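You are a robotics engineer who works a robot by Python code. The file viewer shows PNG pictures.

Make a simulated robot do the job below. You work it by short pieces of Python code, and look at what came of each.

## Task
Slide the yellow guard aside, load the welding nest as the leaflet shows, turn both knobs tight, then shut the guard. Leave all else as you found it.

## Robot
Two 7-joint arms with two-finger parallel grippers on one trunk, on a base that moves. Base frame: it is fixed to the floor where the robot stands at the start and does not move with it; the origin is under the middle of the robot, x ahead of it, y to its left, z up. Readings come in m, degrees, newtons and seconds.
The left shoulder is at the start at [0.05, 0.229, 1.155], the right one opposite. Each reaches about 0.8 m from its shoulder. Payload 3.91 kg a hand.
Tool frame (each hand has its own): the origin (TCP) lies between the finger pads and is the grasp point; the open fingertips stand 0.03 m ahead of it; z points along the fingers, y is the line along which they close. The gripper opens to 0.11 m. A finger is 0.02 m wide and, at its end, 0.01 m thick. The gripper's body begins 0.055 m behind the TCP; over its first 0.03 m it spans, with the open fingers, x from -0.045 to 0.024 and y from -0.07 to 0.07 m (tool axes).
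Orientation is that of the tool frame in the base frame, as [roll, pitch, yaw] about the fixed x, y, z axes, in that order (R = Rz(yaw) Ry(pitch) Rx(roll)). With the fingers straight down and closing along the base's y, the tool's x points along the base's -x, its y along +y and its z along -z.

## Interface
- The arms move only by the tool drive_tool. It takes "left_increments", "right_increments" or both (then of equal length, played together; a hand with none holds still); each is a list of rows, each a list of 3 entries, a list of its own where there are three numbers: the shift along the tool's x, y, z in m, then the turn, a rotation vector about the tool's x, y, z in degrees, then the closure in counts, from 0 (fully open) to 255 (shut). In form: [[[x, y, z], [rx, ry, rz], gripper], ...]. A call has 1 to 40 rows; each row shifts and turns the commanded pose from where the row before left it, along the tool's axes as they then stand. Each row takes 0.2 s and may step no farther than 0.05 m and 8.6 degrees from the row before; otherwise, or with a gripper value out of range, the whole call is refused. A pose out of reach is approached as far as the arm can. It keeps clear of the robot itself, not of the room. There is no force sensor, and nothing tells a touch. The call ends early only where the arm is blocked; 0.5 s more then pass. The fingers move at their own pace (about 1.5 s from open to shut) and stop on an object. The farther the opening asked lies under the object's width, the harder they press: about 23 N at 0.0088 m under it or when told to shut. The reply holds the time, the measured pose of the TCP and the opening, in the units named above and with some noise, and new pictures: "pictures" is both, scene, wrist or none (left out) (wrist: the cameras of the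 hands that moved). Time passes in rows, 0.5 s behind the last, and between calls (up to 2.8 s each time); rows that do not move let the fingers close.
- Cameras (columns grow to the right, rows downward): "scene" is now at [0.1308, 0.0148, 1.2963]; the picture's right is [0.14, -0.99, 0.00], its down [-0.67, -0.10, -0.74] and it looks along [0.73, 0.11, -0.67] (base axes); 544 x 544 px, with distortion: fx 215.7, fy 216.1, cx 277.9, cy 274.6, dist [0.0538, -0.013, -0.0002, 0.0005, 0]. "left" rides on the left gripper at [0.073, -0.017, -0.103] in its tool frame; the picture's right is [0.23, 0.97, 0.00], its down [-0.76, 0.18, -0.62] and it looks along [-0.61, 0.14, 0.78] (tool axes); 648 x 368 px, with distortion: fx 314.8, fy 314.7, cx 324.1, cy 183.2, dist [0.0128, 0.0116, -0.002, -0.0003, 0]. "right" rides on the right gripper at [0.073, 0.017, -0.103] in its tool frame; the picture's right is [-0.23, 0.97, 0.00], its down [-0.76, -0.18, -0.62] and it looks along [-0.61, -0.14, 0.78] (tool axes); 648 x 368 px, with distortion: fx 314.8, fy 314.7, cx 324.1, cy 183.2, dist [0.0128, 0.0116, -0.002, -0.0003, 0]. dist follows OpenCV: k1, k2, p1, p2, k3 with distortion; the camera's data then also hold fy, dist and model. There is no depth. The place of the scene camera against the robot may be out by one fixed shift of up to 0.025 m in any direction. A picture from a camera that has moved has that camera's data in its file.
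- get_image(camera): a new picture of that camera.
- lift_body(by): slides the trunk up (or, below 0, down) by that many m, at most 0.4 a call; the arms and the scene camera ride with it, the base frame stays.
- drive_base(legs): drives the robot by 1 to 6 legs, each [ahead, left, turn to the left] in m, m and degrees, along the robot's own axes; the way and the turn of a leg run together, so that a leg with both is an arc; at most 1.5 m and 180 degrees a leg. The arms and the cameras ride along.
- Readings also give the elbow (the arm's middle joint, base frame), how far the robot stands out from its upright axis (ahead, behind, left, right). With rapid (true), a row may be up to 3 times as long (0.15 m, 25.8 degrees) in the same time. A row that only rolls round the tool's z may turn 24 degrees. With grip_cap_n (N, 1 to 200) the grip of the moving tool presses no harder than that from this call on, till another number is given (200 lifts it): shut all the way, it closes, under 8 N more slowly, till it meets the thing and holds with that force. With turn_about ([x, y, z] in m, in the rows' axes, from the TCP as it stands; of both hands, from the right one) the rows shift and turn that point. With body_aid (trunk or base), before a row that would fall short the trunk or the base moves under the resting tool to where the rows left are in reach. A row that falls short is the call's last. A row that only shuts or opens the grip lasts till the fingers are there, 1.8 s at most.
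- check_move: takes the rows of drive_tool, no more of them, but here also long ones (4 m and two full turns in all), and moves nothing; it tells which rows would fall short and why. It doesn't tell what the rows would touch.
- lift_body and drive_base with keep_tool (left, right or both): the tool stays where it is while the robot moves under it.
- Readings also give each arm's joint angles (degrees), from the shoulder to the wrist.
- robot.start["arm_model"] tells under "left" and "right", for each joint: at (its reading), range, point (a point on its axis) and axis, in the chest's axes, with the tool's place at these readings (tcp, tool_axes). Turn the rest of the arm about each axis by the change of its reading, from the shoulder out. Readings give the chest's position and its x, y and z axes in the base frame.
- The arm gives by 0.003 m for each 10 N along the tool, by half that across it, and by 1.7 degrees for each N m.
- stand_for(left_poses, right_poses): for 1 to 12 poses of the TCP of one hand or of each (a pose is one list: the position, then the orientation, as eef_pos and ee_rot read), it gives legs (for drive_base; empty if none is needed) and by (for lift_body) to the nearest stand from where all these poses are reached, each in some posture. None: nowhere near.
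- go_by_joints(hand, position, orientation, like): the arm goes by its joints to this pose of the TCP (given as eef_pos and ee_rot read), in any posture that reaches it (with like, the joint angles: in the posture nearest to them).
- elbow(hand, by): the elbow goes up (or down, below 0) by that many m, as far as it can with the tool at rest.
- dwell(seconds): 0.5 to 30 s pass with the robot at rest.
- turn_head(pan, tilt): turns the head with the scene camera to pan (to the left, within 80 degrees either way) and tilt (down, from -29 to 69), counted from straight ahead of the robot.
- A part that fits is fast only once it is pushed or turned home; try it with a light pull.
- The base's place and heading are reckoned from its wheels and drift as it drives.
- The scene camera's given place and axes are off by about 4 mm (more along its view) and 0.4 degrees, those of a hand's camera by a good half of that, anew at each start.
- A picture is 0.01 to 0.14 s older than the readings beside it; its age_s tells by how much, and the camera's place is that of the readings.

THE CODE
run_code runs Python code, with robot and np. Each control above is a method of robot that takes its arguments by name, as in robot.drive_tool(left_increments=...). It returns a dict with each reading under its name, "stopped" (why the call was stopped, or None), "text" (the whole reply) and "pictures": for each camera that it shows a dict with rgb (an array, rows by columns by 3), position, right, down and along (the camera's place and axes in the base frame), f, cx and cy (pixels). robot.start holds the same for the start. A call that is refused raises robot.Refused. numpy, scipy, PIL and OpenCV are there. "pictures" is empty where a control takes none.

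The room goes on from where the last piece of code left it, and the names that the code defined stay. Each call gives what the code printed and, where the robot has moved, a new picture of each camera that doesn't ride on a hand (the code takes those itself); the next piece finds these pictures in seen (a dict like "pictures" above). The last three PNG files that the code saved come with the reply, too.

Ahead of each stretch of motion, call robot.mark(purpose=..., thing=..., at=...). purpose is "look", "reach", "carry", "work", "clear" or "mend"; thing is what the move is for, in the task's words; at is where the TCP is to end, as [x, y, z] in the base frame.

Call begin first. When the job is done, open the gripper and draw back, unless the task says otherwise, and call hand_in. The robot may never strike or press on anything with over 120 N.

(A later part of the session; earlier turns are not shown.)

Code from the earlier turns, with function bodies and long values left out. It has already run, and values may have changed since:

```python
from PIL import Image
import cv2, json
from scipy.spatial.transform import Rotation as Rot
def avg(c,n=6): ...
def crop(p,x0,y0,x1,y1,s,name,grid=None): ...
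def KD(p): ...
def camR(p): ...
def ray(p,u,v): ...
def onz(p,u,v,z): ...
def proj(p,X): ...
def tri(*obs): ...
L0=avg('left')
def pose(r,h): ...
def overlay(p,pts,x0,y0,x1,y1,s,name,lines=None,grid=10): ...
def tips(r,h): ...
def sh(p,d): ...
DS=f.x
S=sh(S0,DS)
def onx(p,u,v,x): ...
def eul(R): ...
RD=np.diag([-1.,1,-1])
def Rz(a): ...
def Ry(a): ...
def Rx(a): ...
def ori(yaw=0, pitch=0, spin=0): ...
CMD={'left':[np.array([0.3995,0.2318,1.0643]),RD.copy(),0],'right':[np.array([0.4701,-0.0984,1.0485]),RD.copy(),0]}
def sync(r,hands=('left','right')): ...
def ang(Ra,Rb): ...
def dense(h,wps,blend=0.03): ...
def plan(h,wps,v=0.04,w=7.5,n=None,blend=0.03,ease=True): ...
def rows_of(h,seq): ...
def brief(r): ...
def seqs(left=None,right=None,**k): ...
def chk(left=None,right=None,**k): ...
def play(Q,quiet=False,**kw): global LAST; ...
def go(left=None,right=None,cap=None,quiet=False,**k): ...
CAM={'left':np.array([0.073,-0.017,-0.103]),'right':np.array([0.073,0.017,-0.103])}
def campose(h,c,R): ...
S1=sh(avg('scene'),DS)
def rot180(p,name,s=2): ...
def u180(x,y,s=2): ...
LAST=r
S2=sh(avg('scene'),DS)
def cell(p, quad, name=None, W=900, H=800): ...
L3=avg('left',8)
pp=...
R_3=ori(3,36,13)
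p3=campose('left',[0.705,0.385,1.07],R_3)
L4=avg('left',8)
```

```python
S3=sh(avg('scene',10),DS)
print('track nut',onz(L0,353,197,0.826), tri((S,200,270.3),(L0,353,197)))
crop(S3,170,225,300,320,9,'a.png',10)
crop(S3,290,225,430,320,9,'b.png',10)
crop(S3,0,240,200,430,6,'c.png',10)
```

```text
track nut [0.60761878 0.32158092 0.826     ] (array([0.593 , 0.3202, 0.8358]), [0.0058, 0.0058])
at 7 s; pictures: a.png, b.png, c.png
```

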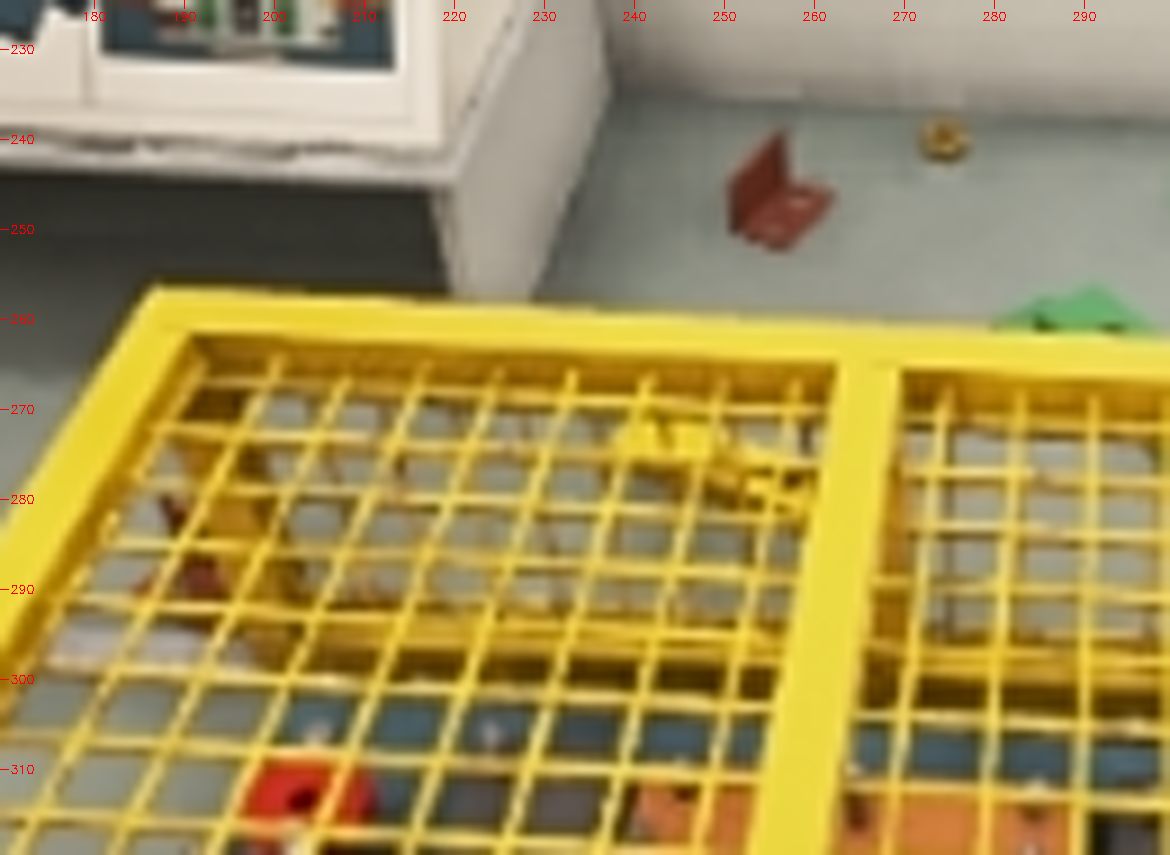

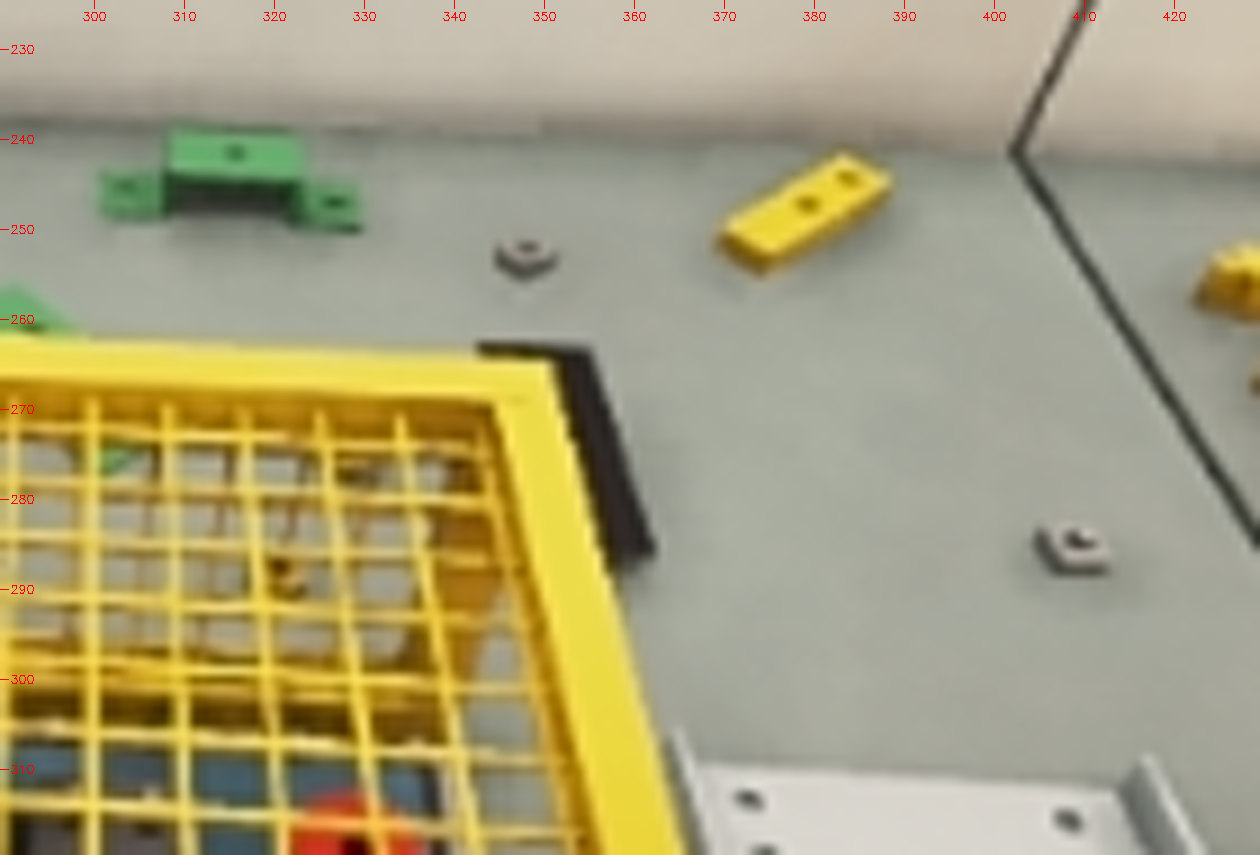

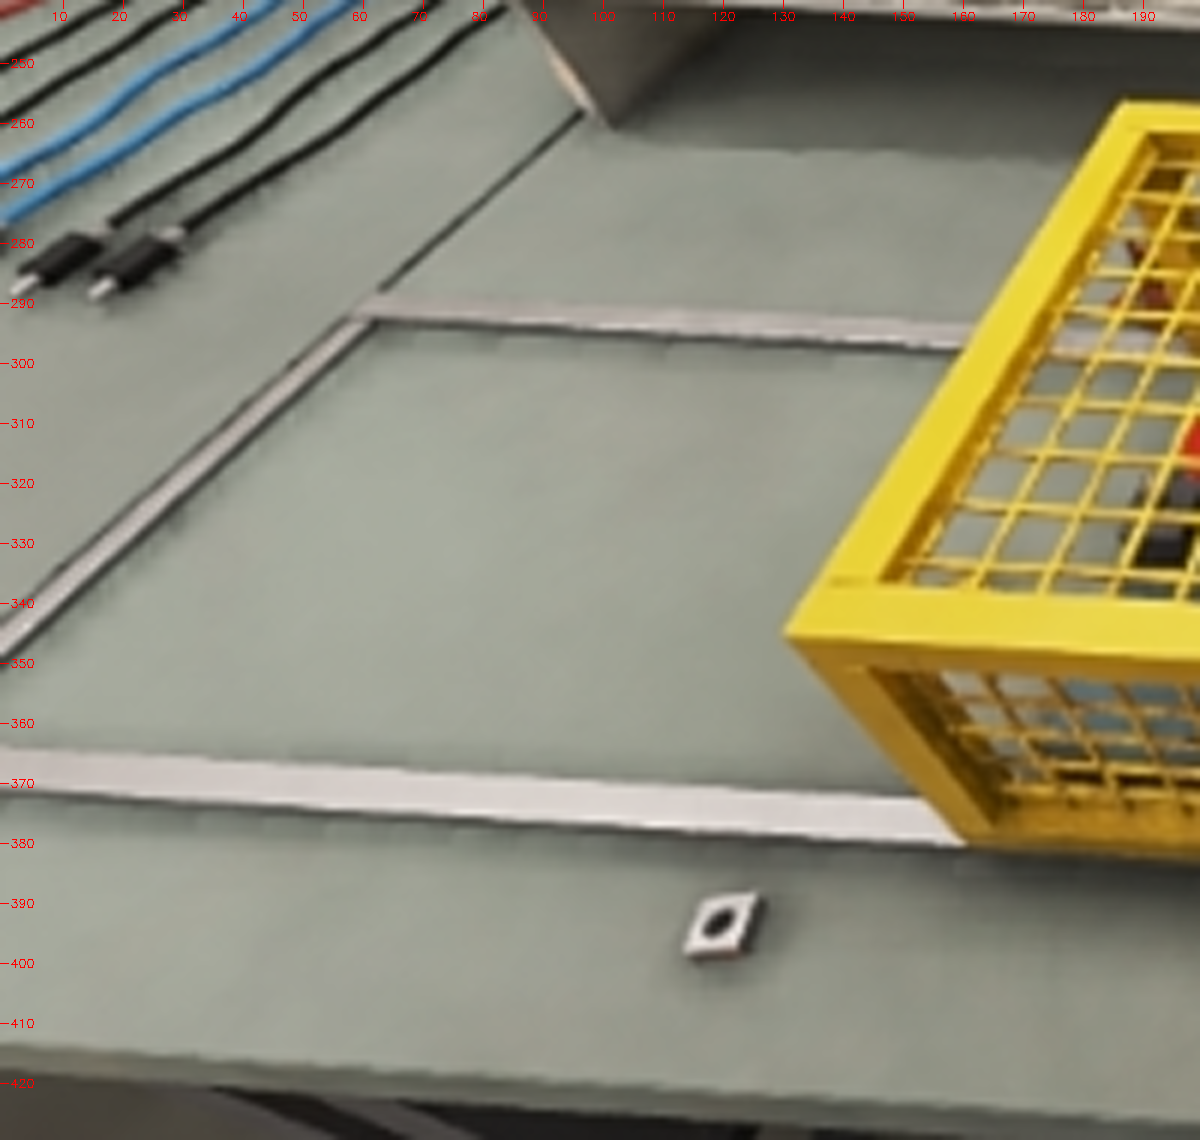

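```python
for n,(u,v,z) in dict(redA=(257,248,.825),nutA=(274.3,239.5,.827),greenA=(315.7,241.5,.845),sqA=(348.3,252,.827),yelA=(379.3,247.2,.83),strip=(351,274,.823),sqB=(409.3,284.7,.827),nutB=(321,288,.827),nutC=(329,277,.827),greenB=(290,260,.845),yelB=(247,275,.83),redB=(192,288,.825),sqC=(119.5,393.3,.827),knobL=(203,313,.86),knobR=(329,318,.86),spB=(466,367,.84),wall=(300,238,.82),wall2=(402.5,241,.82),edge=(100,418,.82),edge2=(500,458,.82)).items():
    print(n,onz(S3,u,v,z).round(3))
print(tri((S1,315,209.3),(S3,315.7,241.5)),tri((S1,387.5,237.3),(S3,409.3,284.7)),tri((S1,181,294.7),(S3,119.5,393.3)))
AM=robot.start['arm_model']
def fk(h,q):
    m=AM[h]; Rr=np.eye(3); t=np.zeros(3); pts=[]
    for i in range(7):
        a=np.array(m['axis'][i]); a=a/np.linalg.norm(a); p=np.array(m['point'][i])
        pts.append(Rr@p+t)
        Ri=Rot.from_rotvec(a*np.radians(q[i]-m['at'][i])).as_matrix()
        t=t+Rr@(p-Ri@p); Rr=Rr@Ri
    return Rr@np.array(m['tcp'])+t, Rr@np.array(m['tool_axes']).T, np.array(pts)
for h in('left','right'):
    t,R,pts=fk(h,LAST[h+'_joint angles']); print(t+LAST['chest position'],LAST[h+'_eef_pos'],eul(R))
    print(max(np.linalg.norm(fk(h,[90,50,-80,e,0,0,0])[2][5]-AM[h]['point'][1]) for e in range(2,40)),np.linalg.norm(fk(h,[90,50,-80,144,0,0,0])[2][5]-AM[h]['point'][1]))
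```

```text
redA [0.995 0.183 0.825]
nutA [1.055 0.13  0.827]
greenA [ 1.037 -0.022  0.845]
sqA [ 1.015 -0.136  0.827]
yelA [ 1.055 -0.244  0.83 ]
strip [ 0.905 -0.136  0.823]
sqB [ 0.878 -0.294  0.827]
nutB [ 0.827 -0.044  0.827]
nutC [ 0.877 -0.067  0.827]
greenB [0.919 0.057 0.845]
yelB [0.846 0.181 0.83 ]
redB [0.774 0.325 0.825]
sqC [0.493 0.335 0.827]
knobL [0.669 0.239 0.86 ]
knobR [ 0.698 -0.058  0.86 ]
spB [ 0.637 -0.325  0.84 ]
wall [1.09  0.036 0.82 ]
wall2 [ 1.122 -0.34   0.82 ]
edge [0.453 0.346 0.82 ]
edge2 [ 0.5   -0.322  0.82 ]
(array([ 1.0377, -0.02  ,  0.8442]), [0.0021, 0.0021]) (array([ 0.8772, -0.2919,  0.827 ]), [0.0014, 0.0014]) (array([0.4929, 0.3373, 0.8261]), [0.0015, 0.0015])
[0.82359679 0.38906886 1.03320862] [0.823, 0.391, 1.0334] [170.73, 35.13, 166.94]
0.6112174446034763 0.22668274442461514
[ 0.65063164 -0.29992451  1.10256685] [0.6526, -0.2989, 1.1024] [179.97, 0.08, 179.91]
0.6112409528192806 0.2267194638982538
at 7 s; pictures: none, as the robot has not moved
```

```python
_go=go
def go(left=None,right=None,resync=True,**k):
    if resync: sync(LAST,[h for h,w in(('left',left),('right',right)) if w])
    return _go(left=left,right=right,**k)
PIC={}
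def snap(c,name,n=6):
    p=avg(c,n)
    if c=='scene': p=sh(p,DS)
    p['cam']=c; p['r']={k:v for k,v in LAST.items() if k!='pictures'}
    PIC[name]=p; return p
def view(p,name,box=None,s=2,pts=None,lines=None,grid=20):
    H,W=p['rgb'].shape[:2]
    box=box or (0,0,W,H if H>400 else 260)
    overlay(p,pts,*box,s,name,lines,grid)
Rv=ori(-35,12)
robot.mark(purpose='reach',thing='brass nut in the track of the guard',at=[0.608,0.33,0.86])
go(left=[([0.715,0.37,1.01],Rv)])
p=snap('left','L5'); rot180(p,'a.png')
```

```text
t=8.9 stop=None
 left: [0.7158, 0.3709, 1.0099] [179.9, 12.0, 144.6] gap 0.1103 err [ 0.8  0.9 -0.1] 0.4deg q [85.8, 72.1, -78.1, 101.2, 91.5, -86.0, -6.6]
 right: [0.6526, -0.2989, 1.1024] [-179.9, 0.1, -179.7] gap 0.1096 err [-1.6  0.6  0.3] 0.2deg q [100.3, 64.3, -77.0, 110.2, -77.6, 109.1, -131.4]
at 9 s; pictures: scene, a.png
```

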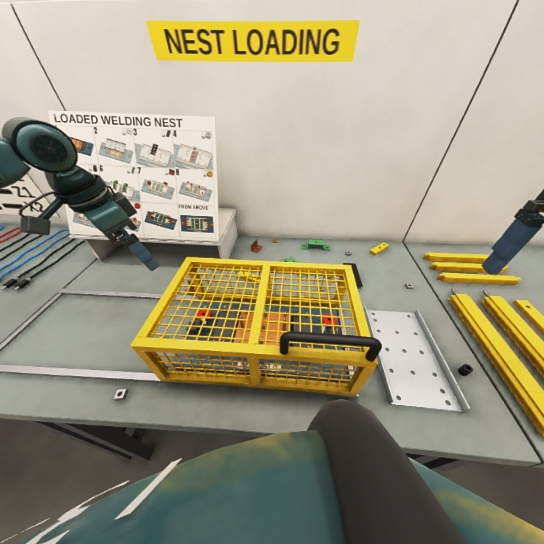

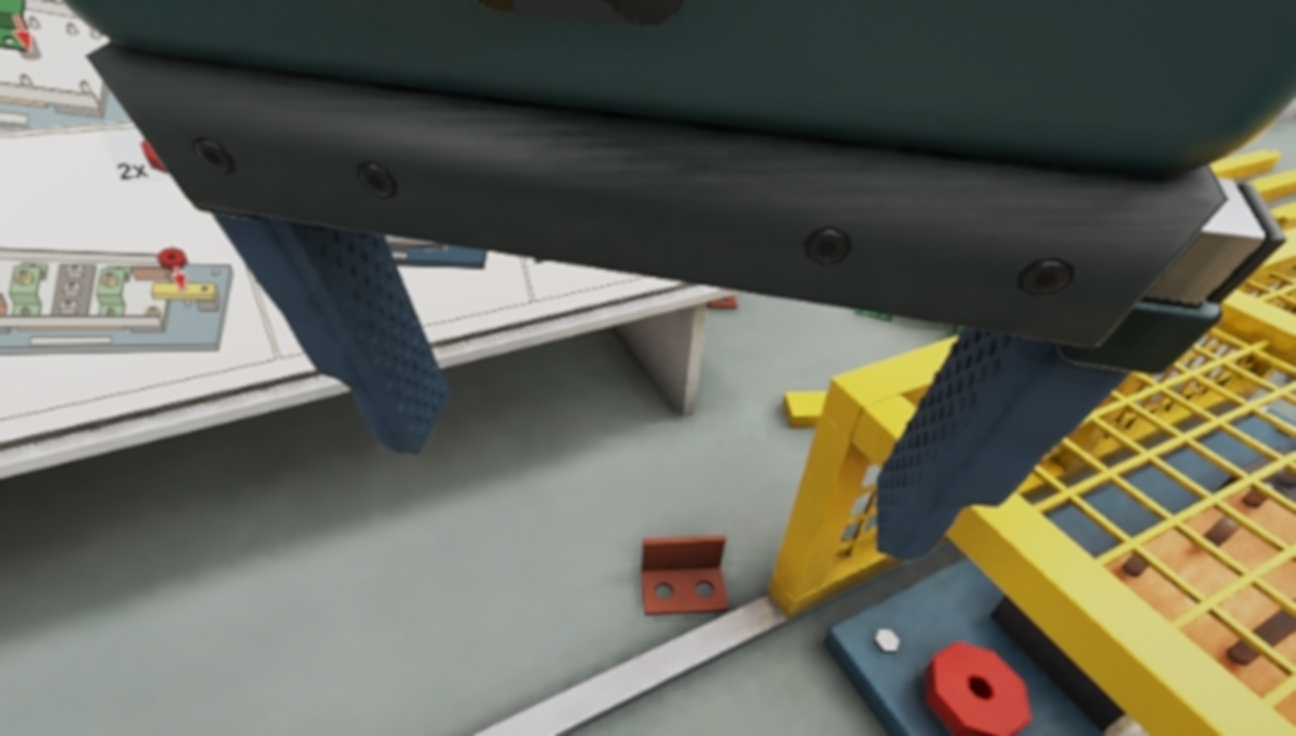

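```python
p=PIC['L5']
def z180(p,x,y,z): return onz(p,*u180(x,y),z).round(4)
for n,a in dict(bl=(645,612,.823),br=(727,610,.823),h1=(664,591,.823),h2=(704,590,.823),tl=(643,539,.843),tr=(724,536,.843),rail_b=(475,733,.826),rail_b2=(768,597,.826),rail_f=(565,735,.826),guard_bl=(833,379,.964),guard_foot=(770,592,.826),guard_foot2=(790,616,.826),stand=(690,413,.82),stand2=(616,328,.82),standtop=(745,289,.92),base=(826,632,.835),knob=(980,686,.85),yel=(786,394,.83)).items(): print(n,z180(p,*a))
print(tri((S3,186.5,256.5),(p,*u180(833,379))), tri((S3,203,313),(p,*u180(980,686))), tri((S3,205,306),(p,*u180(887,639))),tri((S3,219.5,243.5),(p,*u180(745,289))))
```

```text
bl [0.7666 0.3407 0.823 ]
br [0.7538 0.3047 0.823 ]
h1 [0.7731 0.3283 0.823 ]
h2 [0.7668 0.3101 0.823 ]
tl [0.7908 0.3327 0.843 ]
tr [0.7787 0.2958 0.843 ]
rail_b [0.743  0.4222 0.826 ]
rail_b2 [0.7513 0.2846 0.826 ]
rail_f [0.7294 0.3901 0.826 ]
guard_bl [0.749  0.2881 0.964 ]
guard_foot [0.7532 0.2823 0.826 ]
guard_foot2 [0.7395 0.28   0.826 ]
stand [0.8821 0.2619 0.82  ]
stand2 [0.9831 0.2744 0.82  ]
standtop [0.8655 0.248  0.92  ]
base [0.7239 0.2736 0.835 ]
knob [0.6791 0.2379 0.85  ]
yel [0.8679 0.2015 0.83  ]
(array([0.7491, 0.2876, 0.9629]), [0.0006, 0.0006]) (array([0.6762, 0.242 , 0.8536]), [0.0024, 0.0024]) (array([0.7084, 0.2541, 0.8388]), [0.0022, 0.0022]) (array([0.8582, 0.2536, 0.9273]), [0.0015, 0.0015])
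at 9 s; pictures: none, as the robot has not moved
```

```python
def boxpts(lo,hi,step=0.006):
    g=[np.linspace(a,b,max(2,int(np.ceil((b-a)/step))+1)) for a,b in zip(lo,hi)]
    P=np.stack(np.meshgrid(*g,indexing='ij'),-1).reshape(-1,3)
    m=np.zeros(len(P),bool)
    for k in range(3): m|=np.isclose(P[:,k],lo[k])|np.isclose(P[:,k],hi[k])
    return P[m]
def boxlines(lo,hi):
    import itertools
    c=np.array(list(itertools.product(*zip(lo,hi))))
    return [c[[i,j]] for i in range(8) for j in range(i) if bin(i^j).count('1')==1]
CAX={'left':np.array([[0.2274,0.9738,0],[-0.762,0.178,-0.6226],[-0.6063,0.1416,0.7825]]).T,'right':np.array([[-0.2274,0.9738,0],[-0.762,-0.178,-0.6226],[-0.6063,-0.1416,0.7825]]).T}
def handboxes(h,gap):
    g=gap/2; I=np.eye(3); o=np.zeros(3); B={}
    for s in(1,-1):
        B[f'tip{s}']=([-.01,min(s*g,s*(g+.01)),.008],[.01,max(s*g,s*(g+.01)),.03],I,o)
        B[f'fin{s}']=([-.011,min(s*g,s*(g+.017)),-.055],[.011,max(s*g,s*(g+.017)),.008],I,o)
    B['rail']=([-.045,-max(.058,g+.017),-.085],[.024,max(.058,g+.017),-.055],I,o)
    B['house']=([-.045,-.062,-.115],[.03,.062,-.085],I,o)
    B['neck']=([-.045,-.045,-.245],[.045,.045,-.115],I,o)
    B['cam']=([-.023,-.023,-.028],[.023,.023,.002],CAX[h],CAM[h])
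    return B
def handlines(h,t,R,gap):
    return [ (L@A.T+o)@R.T+t for lo,hi,A,o in handboxes(h,gap).values() for L in boxlines(lo,hi)]
p=snap('scene','S5')
view(p,'a.png',(0,100,200,290),5,lines=handlines('left',*pose(LAST,'left'),.11))
view(S,'b.png',(300,60,500,290),5,lines=handlines('right',*pose(robot.start,'right'),.11))
```

```text
at 9 s; pictures: a.png, b.png
```

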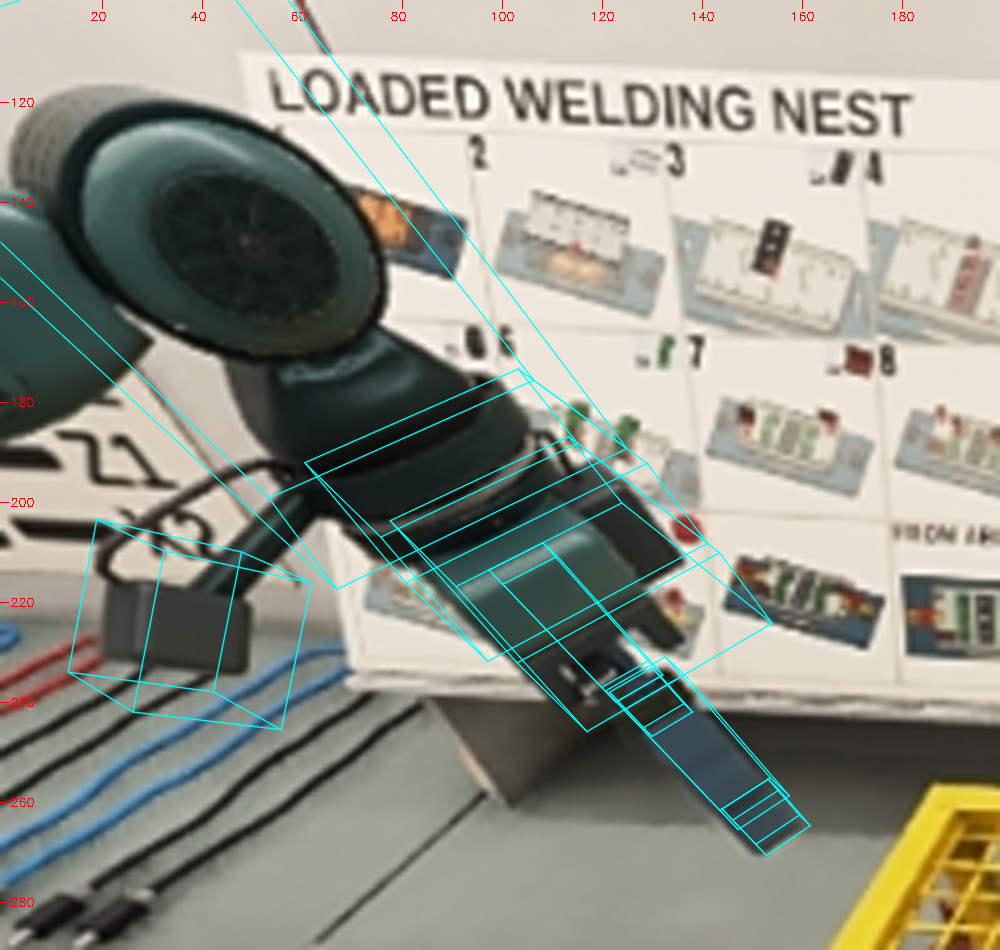

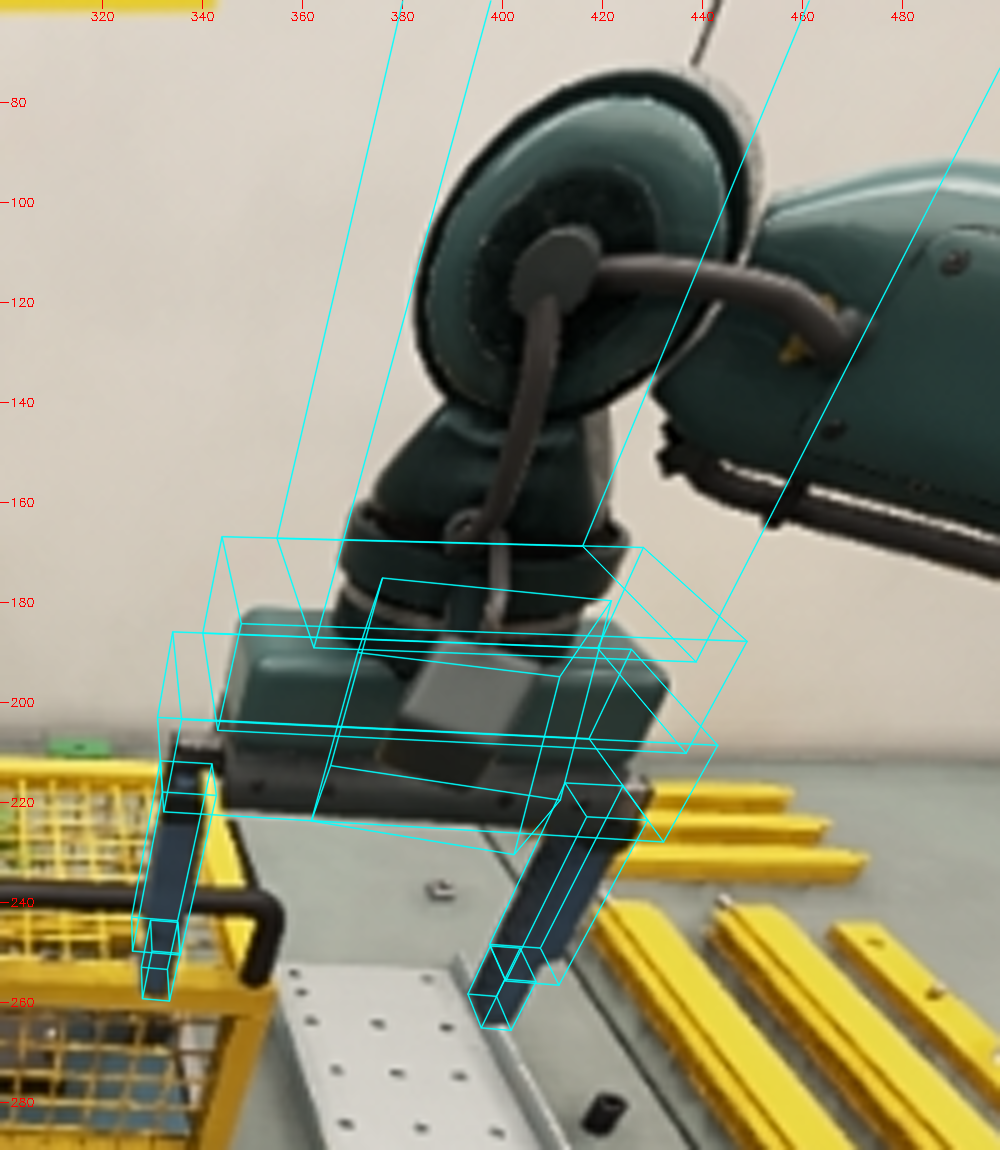

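```python
_hb=handboxes
def handboxes(h,gap):
    B=_hb(h,gap); B['cam']=([-.015,-.015,-.032],[.015,.015,.002],CAX[h],CAM[h]); return B
PHI=3.44; OG=np.array([0.5215,0.273,0]); RB=Rz(PHI)
def toB(P): return (np.array(P)-OG)@RB
def frB(P): return np.array(P)@RB.T+OG
ZT=0.82; SLIDE=0.0
def obstacles():
    O={'table':([-.065,-2,.78],[.6,2,ZT]),'wall':([.553,-2,.8],[.7,2,2]),
       'guard':([0,-.377+SLIDE,ZT],[.229,SLIDE,.965]),'handle':([0,-.377+SLIDE,.96],[.022,-.228+SLIDE,1.016]),
       'shelf':([.332,-.045,.905],[.56,.42,.935]),'side':([.355,-.04,ZT],[.56,-.025,.91]),
       'rail_f':([0,-.377,ZT],[.016,.4,.828]),'rail_b':([.213,-.377,ZT],[.229,.4,.828])}
    for i,z in enumerate(np.arange(.93,1.21,.02)): O[f'leaf{i}']=([.345+(z-.93)*.39,-.04,z],[.5,.41,z+.02])
    O.update(EXTRA); return O
EXTRA={'nest':([.028,-.36,ZT],[.203,-.012,.872])}
_HP={}
def handpts(h,gap):
    k=(h,round(gap,3))
    if k not in _HP: _HP[k]={n:boxpts(lo,hi)@A.T+o for n,(lo,hi,A,o) in handboxes(h,gap).items()}
    return _HP[k]
def clear(h,t,R,gap,skip=(),n=4):
    out=[]
    for pn,P in handpts(h,gap).items():
        Q=toB(P@R.T+t)
        for on,(lo,hi) in obstacles().items():
            if on in skip: continue
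            d=np.maximum(np.array(lo)-Q,Q-np.array(hi)); dd=np.where(d.max(1)>0,np.linalg.norm(np.maximum(d,0),axis=1),d.max(1))
            out.append((round(float(dd.min())*1000,1),pn,on))
    out.sort(); return out[:n]
def pathclear(h,wps,gap,skip=(),**k):
    best={}
    for i,(t,R,g) in enumerate(plan(h,wps,**dict(k,v=k.get('v',.04)/2,w=k.get('w',7.5)/2))):
        for d,a,b in clear(h,t,R,gap if gap is not None else .11*(1-g/255),skip,6):
            if (a,b) not in best or d<best[(a,b)][0]: best[(a,b)]=(d,i)
    return sorted([(v[0],v[1])+k for k,v in best.items()])[:5]
def tcp_for(tip,R,dz=0.03): return np.array(tip,float)-R[:,2]*dz
p=PIC['L5']
f0=onz(p,*u180(642,571),.823); o,d=ray(p,*u180(643,539)); s=(f0[:2]-o[:2])@d[:2]/(d[:2]@d[:2]); print('upright top',o+d*s,f0)
for yaw in(-108,-100,-94):
    for pit in(10,15,20,25):
        R=ori(yaw,pit); print(yaw,pit,clear('left',tcp_for([.784,.314,.830],R),R,.03,skip=('table',)))
for pit in(10,15,20):
    R=ori(-87,pit); print('nut',pit,clear('left',tcp_for([.608,.321,.824],R),R,.04,skip=('table',)))
```

```text
upright top [0.78700937 0.33454996 0.84897645] [0.78674265 0.33399711 0.823     ]
-108 10 [(-1.8, 'rail', 'shelf'), (3.0, 'house', 'shelf'), (3.9, 'house', 'leaf0'), (6.9, 'rail', 'guard')]
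-108 15 [(-5.0, 'rail', 'shelf'), (-1.7, 'house', 'shelf'), (0.2, 'house', 'leaf0'), (6.3, 'house', 'leaf1')]
-108 20 [(-8.5, 'rail', 'shelf'), (-7.2, 'house', 'shelf'), (-4.1, 'house', 'leaf0'), (2.2, 'house', 'leaf1')]
-108 25 [(-13.5, 'house', 'shelf'), (-11.4, 'rail', 'shelf'), (-7.7, 'house', 'leaf0'), (0.2, 'house', 'leaf1')]
-100 10 [(1.2, 'rail', 'shelf'), (3.0, 'house', 'shelf'), (3.2, 'rail', 'guard'), (8.2, 'house', 'leaf0')]
-100 15 [(-1.7, 'house', 'shelf'), (-0.9, 'rail', 'shelf'), (5.5, 'house', 'leaf0'), (10.0, 'tip-1', 'rail_b')]
-100 20 [(-7.2, 'house', 'shelf'), (-3.3, 'rail', 'shelf'), (2.6, 'house', 'leaf0'), (9.7, 'rail', 'leaf0')]
-100 25 [(-10.4, 'house', 'shelf'), (-5.3, 'rail', 'shelf'), (-0.4, 'house', 'leaf0'), (7.4, 'neck', 'shelf')]
-94 10 [(0.4, 'rail', 'guard'), (3.0, 'house', 'shelf'), (4.5, 'rail', 'shelf'), (5.2, 'house', 'guard')]
-94 15 [(-1.6, 'house', 'shelf'), (3.1, 'rail', 'shelf'), (8.4, 'rail', 'guard'), (10.5, 'tip-1', 'rail_b')]
-94 20 [(-2.7, 'house', 'shelf'), (2.0, 'rail', 'shelf'), (9.2, 'house', 'leaf0'), (10.7, 'tip-1', 'rail_b')]
-94 25 [(-4.1, 'house', 'shelf'), (0.9, 'rail', 'shelf'), (7.6, 'house', 'leaf0'), (10.9, 'tip-1', 'rail_b')]
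nut 10 [(12.7, 'rail', 'guard'), (17.9, 'house', 'guard'), (25.1, 'neck', 'guard'), (32.6, 'tip1', 'guard')]
nut 15 [(20.8, 'rail', 'guard'), (28.5, 'house', 'guard'), (32.8, 'tip1', 'guard'), (33.2, 'tip-1', 'guard')]
nut 20 [(29.1, 'rail', 'guard'), (33.1, 'tip1', 'guard'), (33.5, 'tip-1', 'guard'), (38.6, 'fin-1', 'rail_f')]
at 9 s; pictures: none, as the robot has not moved
```

```python
res=[]
for yaw in range(-96,-60,6):
    for pit in(15,20,25,30,35,40):
        R=ori(yaw,pit); c=clear('left',tcp_for([.779,.316,.834],R),R,.03,skip=('table','rail_b'),n=2); res.append((c[0][0],'upright',yaw,pit,0,c))
for yaw in(-18,-9,0,9):
    for pit in(-10,0,10,20):
        for roll in(0,-8,-16):
            R=Rz(yaw)@Rx(roll)@Ry(-pit)@RD; c=clear('left',tcp_for([.778,.316,.83],R),R,.055,skip=('table','rail_b'),n=2); res.append((c[0][0],'ends',yaw,pit,roll,c))
res.sort(key=lambda x:-x[0])
for x in res[:25]: print(x)
print([x for x in res if x[1]=='ends'][:6])
print(z180(p,643,539,.849),z180(p,724,536,.849))
```

```text
(17.6, 'upright', -78, 40, 0, [(17.6, 'tip-1', 'guard'), (18.0, 'rail', 'shelf')])
(16.8, 'upright', -78, 35, 0, [(16.8, 'rail', 'shelf'), (17.2, 'tip-1', 'guard')])
(16.1, 'upright', -72, 40, 0, [(16.1, 'tip-1', 'guard'), (21.3, 'rail', 'shelf')])
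(15.7, 'upright', -72, 35, 0, [(15.7, 'tip-1', 'guard'), (19.2, 'rail', 'shelf')])
(15.6, 'upright', -78, 30, 0, [(15.6, 'rail', 'shelf'), (16.8, 'tip-1', 'guard')])
(15.4, 'upright', -72, 30, 0, [(15.4, 'tip-1', 'guard'), (16.3, 'rail', 'guard')])
(15.2, 'upright', -66, 40, 0, [(15.2, 'tip-1', 'guard'), (21.6, 'fin-1', 'guard')])
(14.9, 'upright', -66, 35, 0, [(14.9, 'tip-1', 'guard'), (18.2, 'rail', 'guard')])
(14.0, 'upright', -78, 25, 0, [(14.0, 'rail', 'guard'), (14.3, 'rail', 'shelf')])
(13.1, 'upright', -84, 40, 0, [(13.1, 'house', 'shelf'), (15.3, 'rail', 'shelf')])
(13.0, 'upright', -84, 35, 0, [(13.0, 'house', 'shelf'), (15.0, 'rail', 'shelf')])
(12.9, 'upright', -84, 25, 0, [(12.9, 'house', 'shelf'), (14.2, 'rail', 'shelf')])
(12.9, 'upright', -84, 30, 0, [(12.9, 'house', 'shelf'), (14.6, 'rail', 'shelf')])
(11.7, 'upright', -84, 20, 0, [(11.7, 'rail', 'guard'), (13.0, 'house', 'shelf')])
(10.4, 'upright', -66, 30, 0, [(10.4, 'rail', 'guard'), (14.7, 'tip-1', 'guard')])
(8.8, 'ends', 9, -10, -16, [(8.8, 'rail', 'shelf'), (10.4, 'house', 'shelf')])
(8.2, 'upright', -72, 25, 0, [(8.2, 'rail', 'guard'), (15.0, 'rail', 'shelf')])
(7.3, 'upright', -90, 15, 0, [(7.3, 'house', 'shelf'), (7.8, 'rail', 'guard')])
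(6.6, 'ends', 9, -10, -8, [(6.6, 'rail', 'shelf'), (7.5, 'cam', 'guard')])
(6.4, 'upright', -90, 20, 0, [(6.4, 'house', 'shelf'), (10.8, 'rail', 'shelf')])
(5.8, 'upright', -90, 25, 0, [(5.8, 'house', 'shelf'), (10.3, 'rail', 'shelf')])
(5.8, 'upright', -78, 20, 0, [(5.8, 'rail', 'guard'), (13.1, 'rail', 'shelf')])
(4.9, 'upright', -90, 30, 0, [(4.9, 'house', 'shelf'), (9.8, 'rail', 'shelf')])
(4.1, 'upright', -90, 35, 0, [(4.1, 'house', 'shelf'), (9.4, 'rail', 'shelf')])
(3.5, 'upright', -90, 40, 0, [(3.5, 'house', 'shelf'), (8.9, 'rail', 'shelf')])
[(8.8, 'ends', 9, -10, -16, [(8.8, 'rail', 'shelf'), (10.4, 'house', 'shelf')]), (6.6, 'ends', 9, -10, -8, [(6.6, 'rail', 'shelf'), (7.5, 'cam', 'guard')]), (3.5, 'ends', 0, -10, -8, [(3.5, 'house', 'shelf'), (4.9, 'rail', 'shelf')]), (2.3, 'ends', 9, 0, -16, [(2.3, 'house', 'guard'), (8.2, 'rail', 'guard')]), (2.2, 'ends', 9, 0, -8, [(2.2, 'cam', 'guard'), (2.3, 'house', 'guard')]), (2.0, 'ends', -18, 10, -16, [(2.0, 'fin-1', 'guard'), (4.1, 'rail', 'guard')])]
[0.787  0.3346 0.849 ] [0.7752 0.2985 0.849 ]
at 9 s; pictures: none, as the robot has not moved
```

```python
def G(gap): return float(np.clip(255*(1-gap/0.11),0,255))
Rg=ori(-85,28); tip=np.array([.780,.316,.834]); tg=tcp_for(tip,Rg); pre=tg-Rg[:,2]*0.05
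sync(LAST,['left'])
via=np.array([0.745,0.375,0.96])
W=[(via,ori(-78,26),G(.045)),(pre,Rg,G(.034))]
print(pathclear('left',W+[(tg,Rg)],None,skip=('table',)))
chk(left=W+[(tg,Rg)])
```

```text
[(4.6, 18, 'tip-1', 'rail_b'), (10.9, 18, 'house', 'shelf'), (13.4, 18, 'rail', 'shelf'), (18.5, 18, 'tip-1', 'guard'), (20.3, 18, 'fin-1', 'rail_b')]
10 rows: every row is in reach
at 9 s; pictures: scene
```

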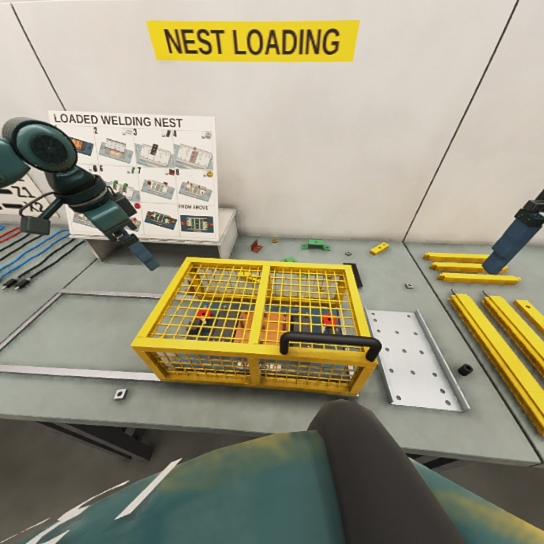

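```python
robot.mark(purpose='reach',thing='red angle beside the track of the guard',at=tg.tolist())
go(left=W)
p=snap('left','L6'); s=snap('scene','S6')
def v180(p,name,box=None,s=2,pts=None,lines=None,grid=20):
    """upright (180 deg turned) crop, labelled with raw pixel coordinates"""
    x0,y0,x1,y1=box or (0,0,648,260)
    b=cv2.resize(p['rgb'][y0:y1,x0:x1][::-1,::-1],None,fx=s,fy=s,interpolation=cv2.INTER_CUBIC).copy()
    f=lambda u,v:((x1-.5-u)*s-.5,(y1-.5-v)*s-.5)
    for x in range((x0//grid+1)*grid,x1,grid):
        X=int(round(f(x,0)[0])); cv2.line(b,(X,0),(X,8),(255,0,0),1); cv2.putText(b,str(x),(X-12,20),0,0.4,(255,0,0),1)
    for y in range((y0//grid+1)*grid,y1,grid):
        Y=int(round(f(0,y)[1])); cv2.line(b,(0,Y),(8,Y),(255,0,0),1); cv2.putText(b,str(y),(10,Y+4),0,0.4,(255,0,0),1)
    if pts is not None and len(pts):
        for u,v in proj(p,pts):
            X,Y=f(u,v)
            if abs(X)<1e4 and abs(Y)<1e4: cv2.drawMarker(b,(int(round(X)),int(round(Y))),(255,0,255),cv2.MARKER_CROSS,9,1)
    for L in (lines or []):
        q=np.array([f(u,v) for u,v in proj(p,L)])
        if np.abs(q).max()<1e4: cv2.polylines(b,[(q*16).astype(np.int32)],False,(0,255,255),1,cv2.LINE_AA,4)
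    Image.fromarray(b).save(name)
v180(p,'a.png',pts=[[.787,.3346,.849],[.7752,.2985,.849],[.7731,.3283,.823],[.7668,.3101,.823]])
view(s,'b.png',(20,150,260,340),5)
```

```text
t=11.2 stop=None
 left: [0.7777, 0.3549, 0.9024] [179.8, 28.1, 95.1] gap 0.0339 err [ 1.   1.5 -2.2] 0.3deg q [71.6, 58.0, -77.5, 70.1, 109.7, -76.6, -78.4]
 right: [0.6526, -0.2988, 1.1026] [-179.9, 0.1, -179.7] gap 0.1096 err [-1.6  0.7  0.5] 0.2deg q [100.1, 64.4, -77.1, 110.3, -77.7, 108.9, -131.4]
at 11 s; pictures: scene, a.png, b.png
```

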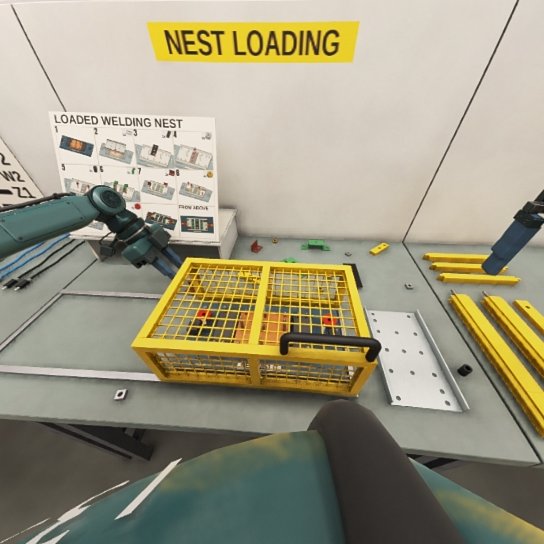

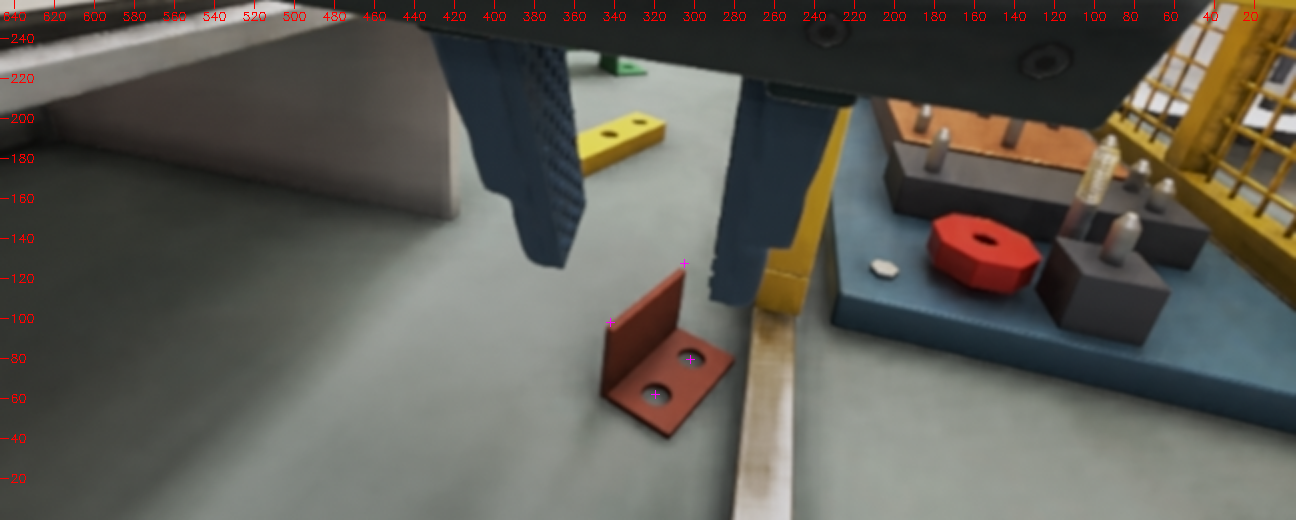

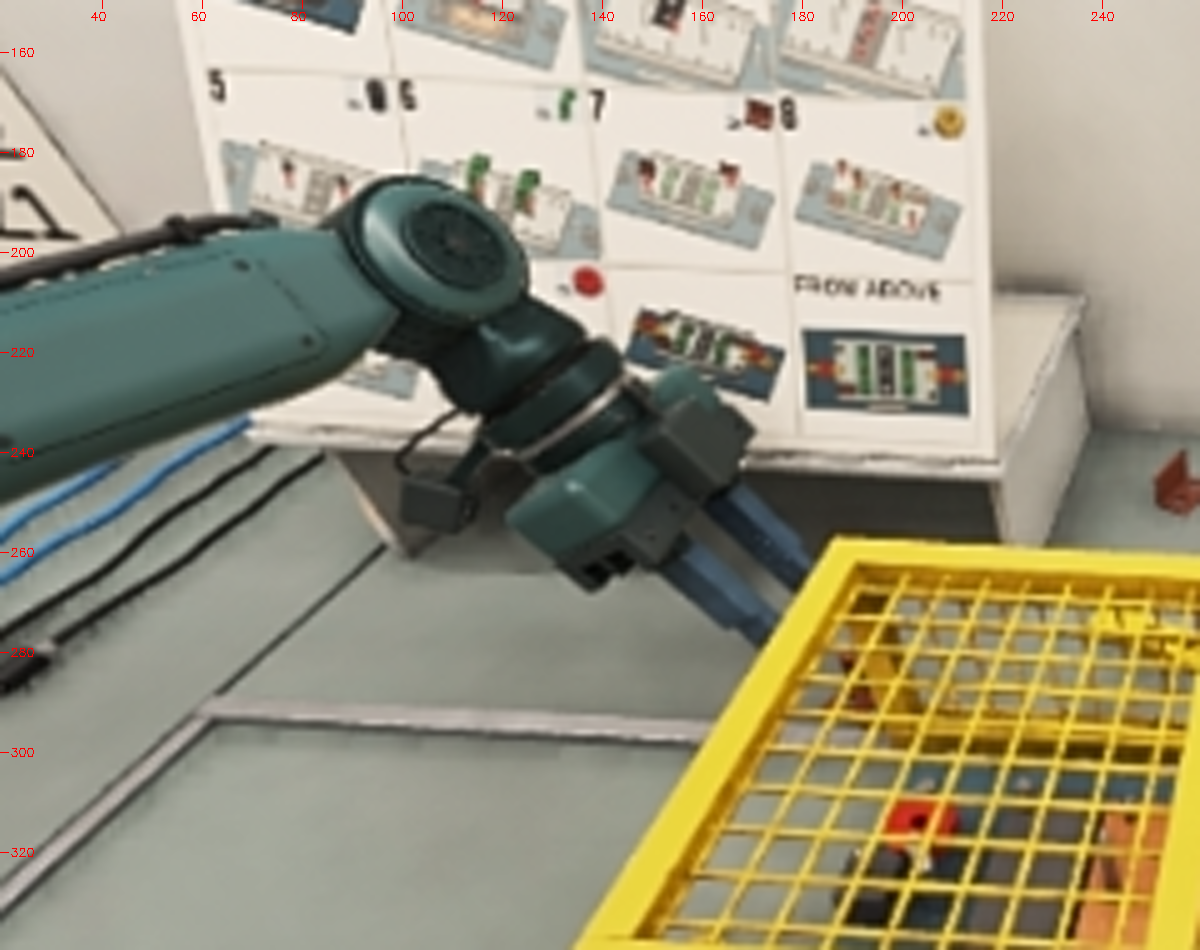

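```python
def grip(h,g,n=1,cap=None,quiet=False):
    return play({h:[(CMD[h][0],CMD[h][1],g)]*n},quiet=quiet,**({'grip_cap_n':cap} if cap else {}))
tg=tcp_for([.780,.315,.837],Rg)
go(left=[(tg,Rg,G(.034))],v=.025)
grip('left',255)
p=snap('left','L7'); v180(p,'a.png')
```

```text
t=12.2 stop=None
 left: [0.7775, 0.3303, 0.8636] [-180.0, 28.0, 95.1] gap 0.0339 err [-1.3  1.3  0.1] 0.1deg q [69.7, 55.3, -81.2, 70.3, 109.7, -70.7, -77.6]
 right: [0.6526, -0.2988, 1.1026] [-179.9, 0.1, -179.7] gap 0.1096 err [-1.6  0.7  0.5] 0.2deg q [100.4, 64.2, -77.0, 110.2, -77.5, 109.2, -131.4]
t=12.9 stop=None
 left: [0.7775, 0.3303, 0.8637] [179.9, 28.1, 95.2] gap 0.0018 err [-1.3  1.3  0.2] 0.3deg q [69.7, 55.3, -81.1, 70.3, 109.7, -70.7, -77.6]
 right: [0.6525, -0.2989, 1.1024] [-179.9, 0.1, -179.7] gap 0.1096 err [-1.7  0.6  0.3] 0.2deg q [100.3, 64.2, -77.0, 110.2, -77.5, 109.2, -131.4]
at 13 s; pictures: scene, a.png
```

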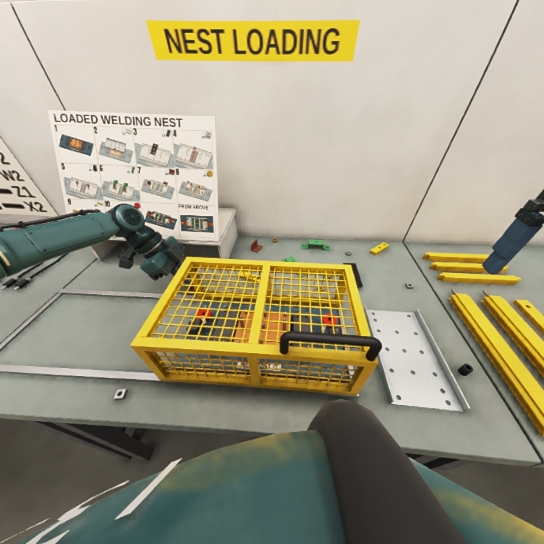

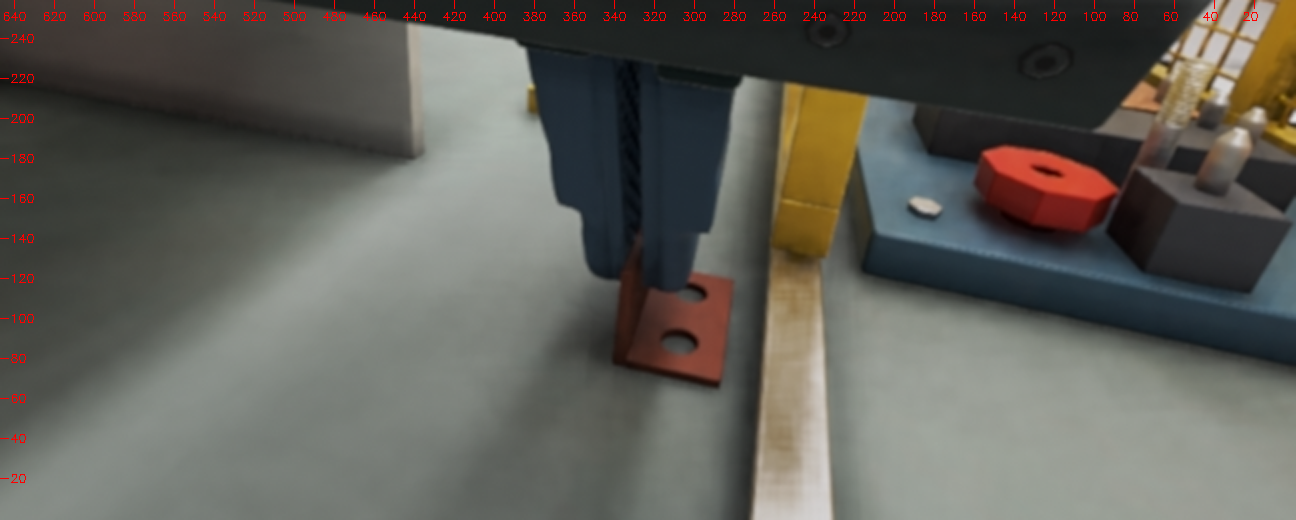

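```python
sync(LAST,['left'])
t0=CMD['left'][0]
Rs=ori(-80,28)
W=[(t0-Rg[:,2]*0.05+[0,0,.01],Rg),([0.765,0.35,1.05],Rg),([0.80,0.20,1.05],Rs),([0.838,0.11,0.99],Rs),(tcp_for([.845,.085,.89],Rs),Rs)]
print(pathclear('left',W,.003,skip=('table','rail_b')))
chk(left=W+[(tcp_for([.845,.085,.837],Rs),Rs)])
```

```text
[(13.2, 0, 'house', 'shelf'), (15.3, 0, 'rail', 'shelf'), (17.2, 27, 'house', 'guard'), (17.4, 27, 'rail', 'guard'), (25.4, 0, 'house', 'leaf0')]
16 rows: every row is in reach
at 13 s; pictures: scene
```

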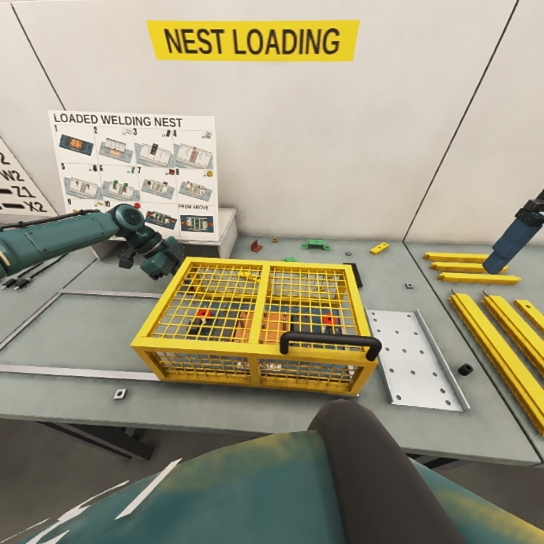

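```python
Rs=ori(-86,28)
W=[(t0-Rg[:,2]*0.05+[0,0,.01],Rg),([0.765,0.35,1.05],Rg),([0.80,0.20,1.05],Rs),([0.838,0.11,0.99],Rs),(tcp_for([.845,.085,.89],Rs),Rs)]
robot.mark(purpose='carry',thing='red angle, out of the way of the guard',at=tcp_for([.845,.085,.837],Rs).tolist())
go(left=W)
p=snap('left','L8'); v180(p,'a.png',pts=[[.845,.085,.82],[.84,.025,.82]])
```

```text
t=16.4 stop=None
 left: [0.8426, 0.0984, 0.9153] [-179.7, 27.9, 93.7] gap 0.0022 err [-1.4 -0.6 -1.2] 0.5deg q [79.0, 25.3, -82.9, 61.6, 102.8, -70.5, -55.0]
 right: [0.6526, -0.2988, 1.1025] [-179.9, 0.1, -179.7] gap 0.1096 err [-1.6  0.7  0.4] 0.2deg q [100.8, 64.0, -76.8, 109.8, -77.2, 109.7, -131.4]
at 16 s; pictures: scene, a.png
```

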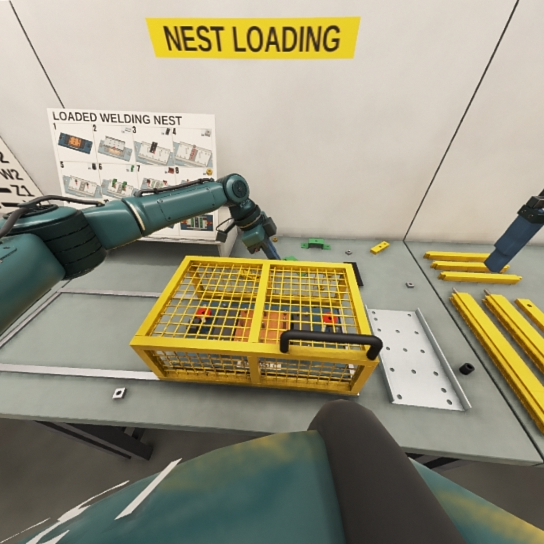

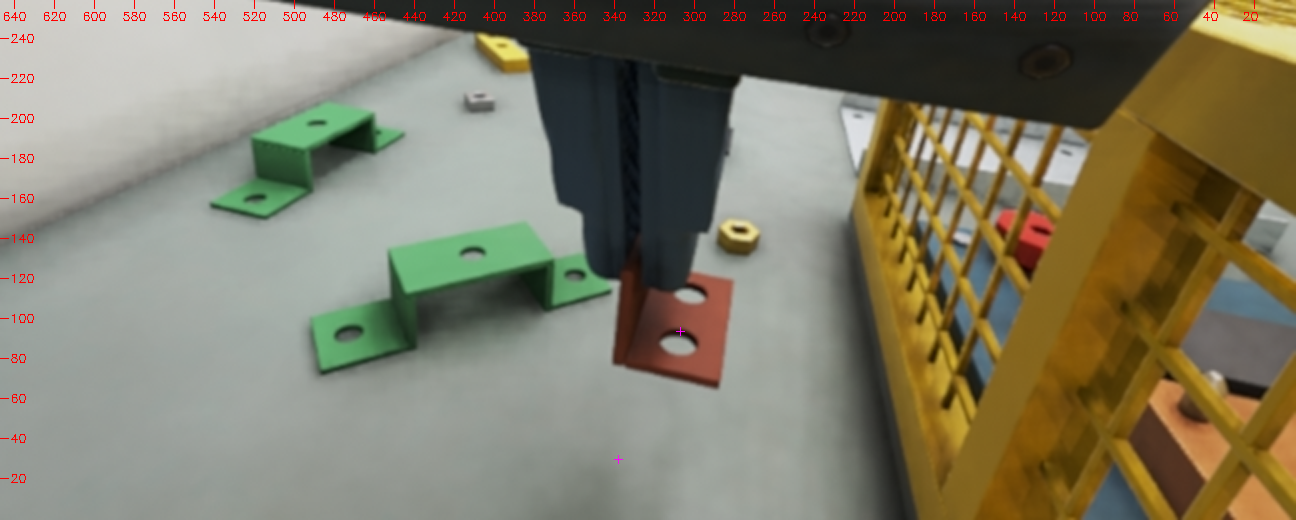

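```python
ts=tcp_for([.845,.085,.8375],Rs)
go(left=[(ts,Rs)],v=.025)
robot.mark(purpose='clear',thing='red angle',at=(ts+[0,0,.05]).tolist())
grip('left',G(.026))
p=snap('left','L9'); v180(p,'a.png')
Rn=ori(-78,16); tn=tcp_for([.608,.321,.8255],Rn); pren=tn-Rn[:,2]*.05
W=[(ts+[0,0.01,.05],Rs),([0.835,0.115,1.0],Rs),([0.79,0.17,1.04],Rs),([0.63,0.33,1.04],Rn,G(.034)),(pren+[0,.015,.05],Rn),(pren,Rn)]
sync(LAST,['left']); print(pathclear('left',W+[(tn,Rn)],.034,skip=('table',)))
chk(left=W+[(tn,Rn)])
```

```text
t=17.6 stop=None
 left: [0.8452, 0.0967, 0.8649] [-179.7, 28.0, 94.3] gap 0.0022 err [ 1.2 -2.3  0.9] 0.3deg q [74.0, 23.2, -83.9, 57.1, 101.7, -66.0, -58.9]
 right: [0.6525, -0.2989, 1.1024] [-179.9, 0.1, -179.8] gap 0.1096 err [-1.7  0.6  0.3] 0.2deg q [100.3, 64.2, -77.0, 110.2, -77.5, 109.2, -131.4]
t=18.3 stop=None
 left: [0.8453, 0.0966, 0.8648] [-179.7, 28.0, 94.3] gap 0.026 err [ 1.3 -2.4  0.8] 0.3deg q [74.0, 23.2, -83.9, 57.1, 101.7, -66.0, -58.9]
 right: [0.6526, -0.2988, 1.1025] [-179.9, 0.1, -179.7] gap 0.1096 err [-1.6  0.7  0.4] 0.2deg q [100.4, 64.2, -77.0, 110.1, -77.5, 109.2, -131.4]
[(14.5, 33, 'rail', 'guard'), (20.7, 1, 'house', 'guard'), (25.7, 0, 'neck', 'leaf4'), (28.5, 0, 'neck', 'leaf3'), (28.5, 0, 'neck', 'leaf5')]
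18 rows: every row is in reach
at 18 s; pictures: scene, a.png
```

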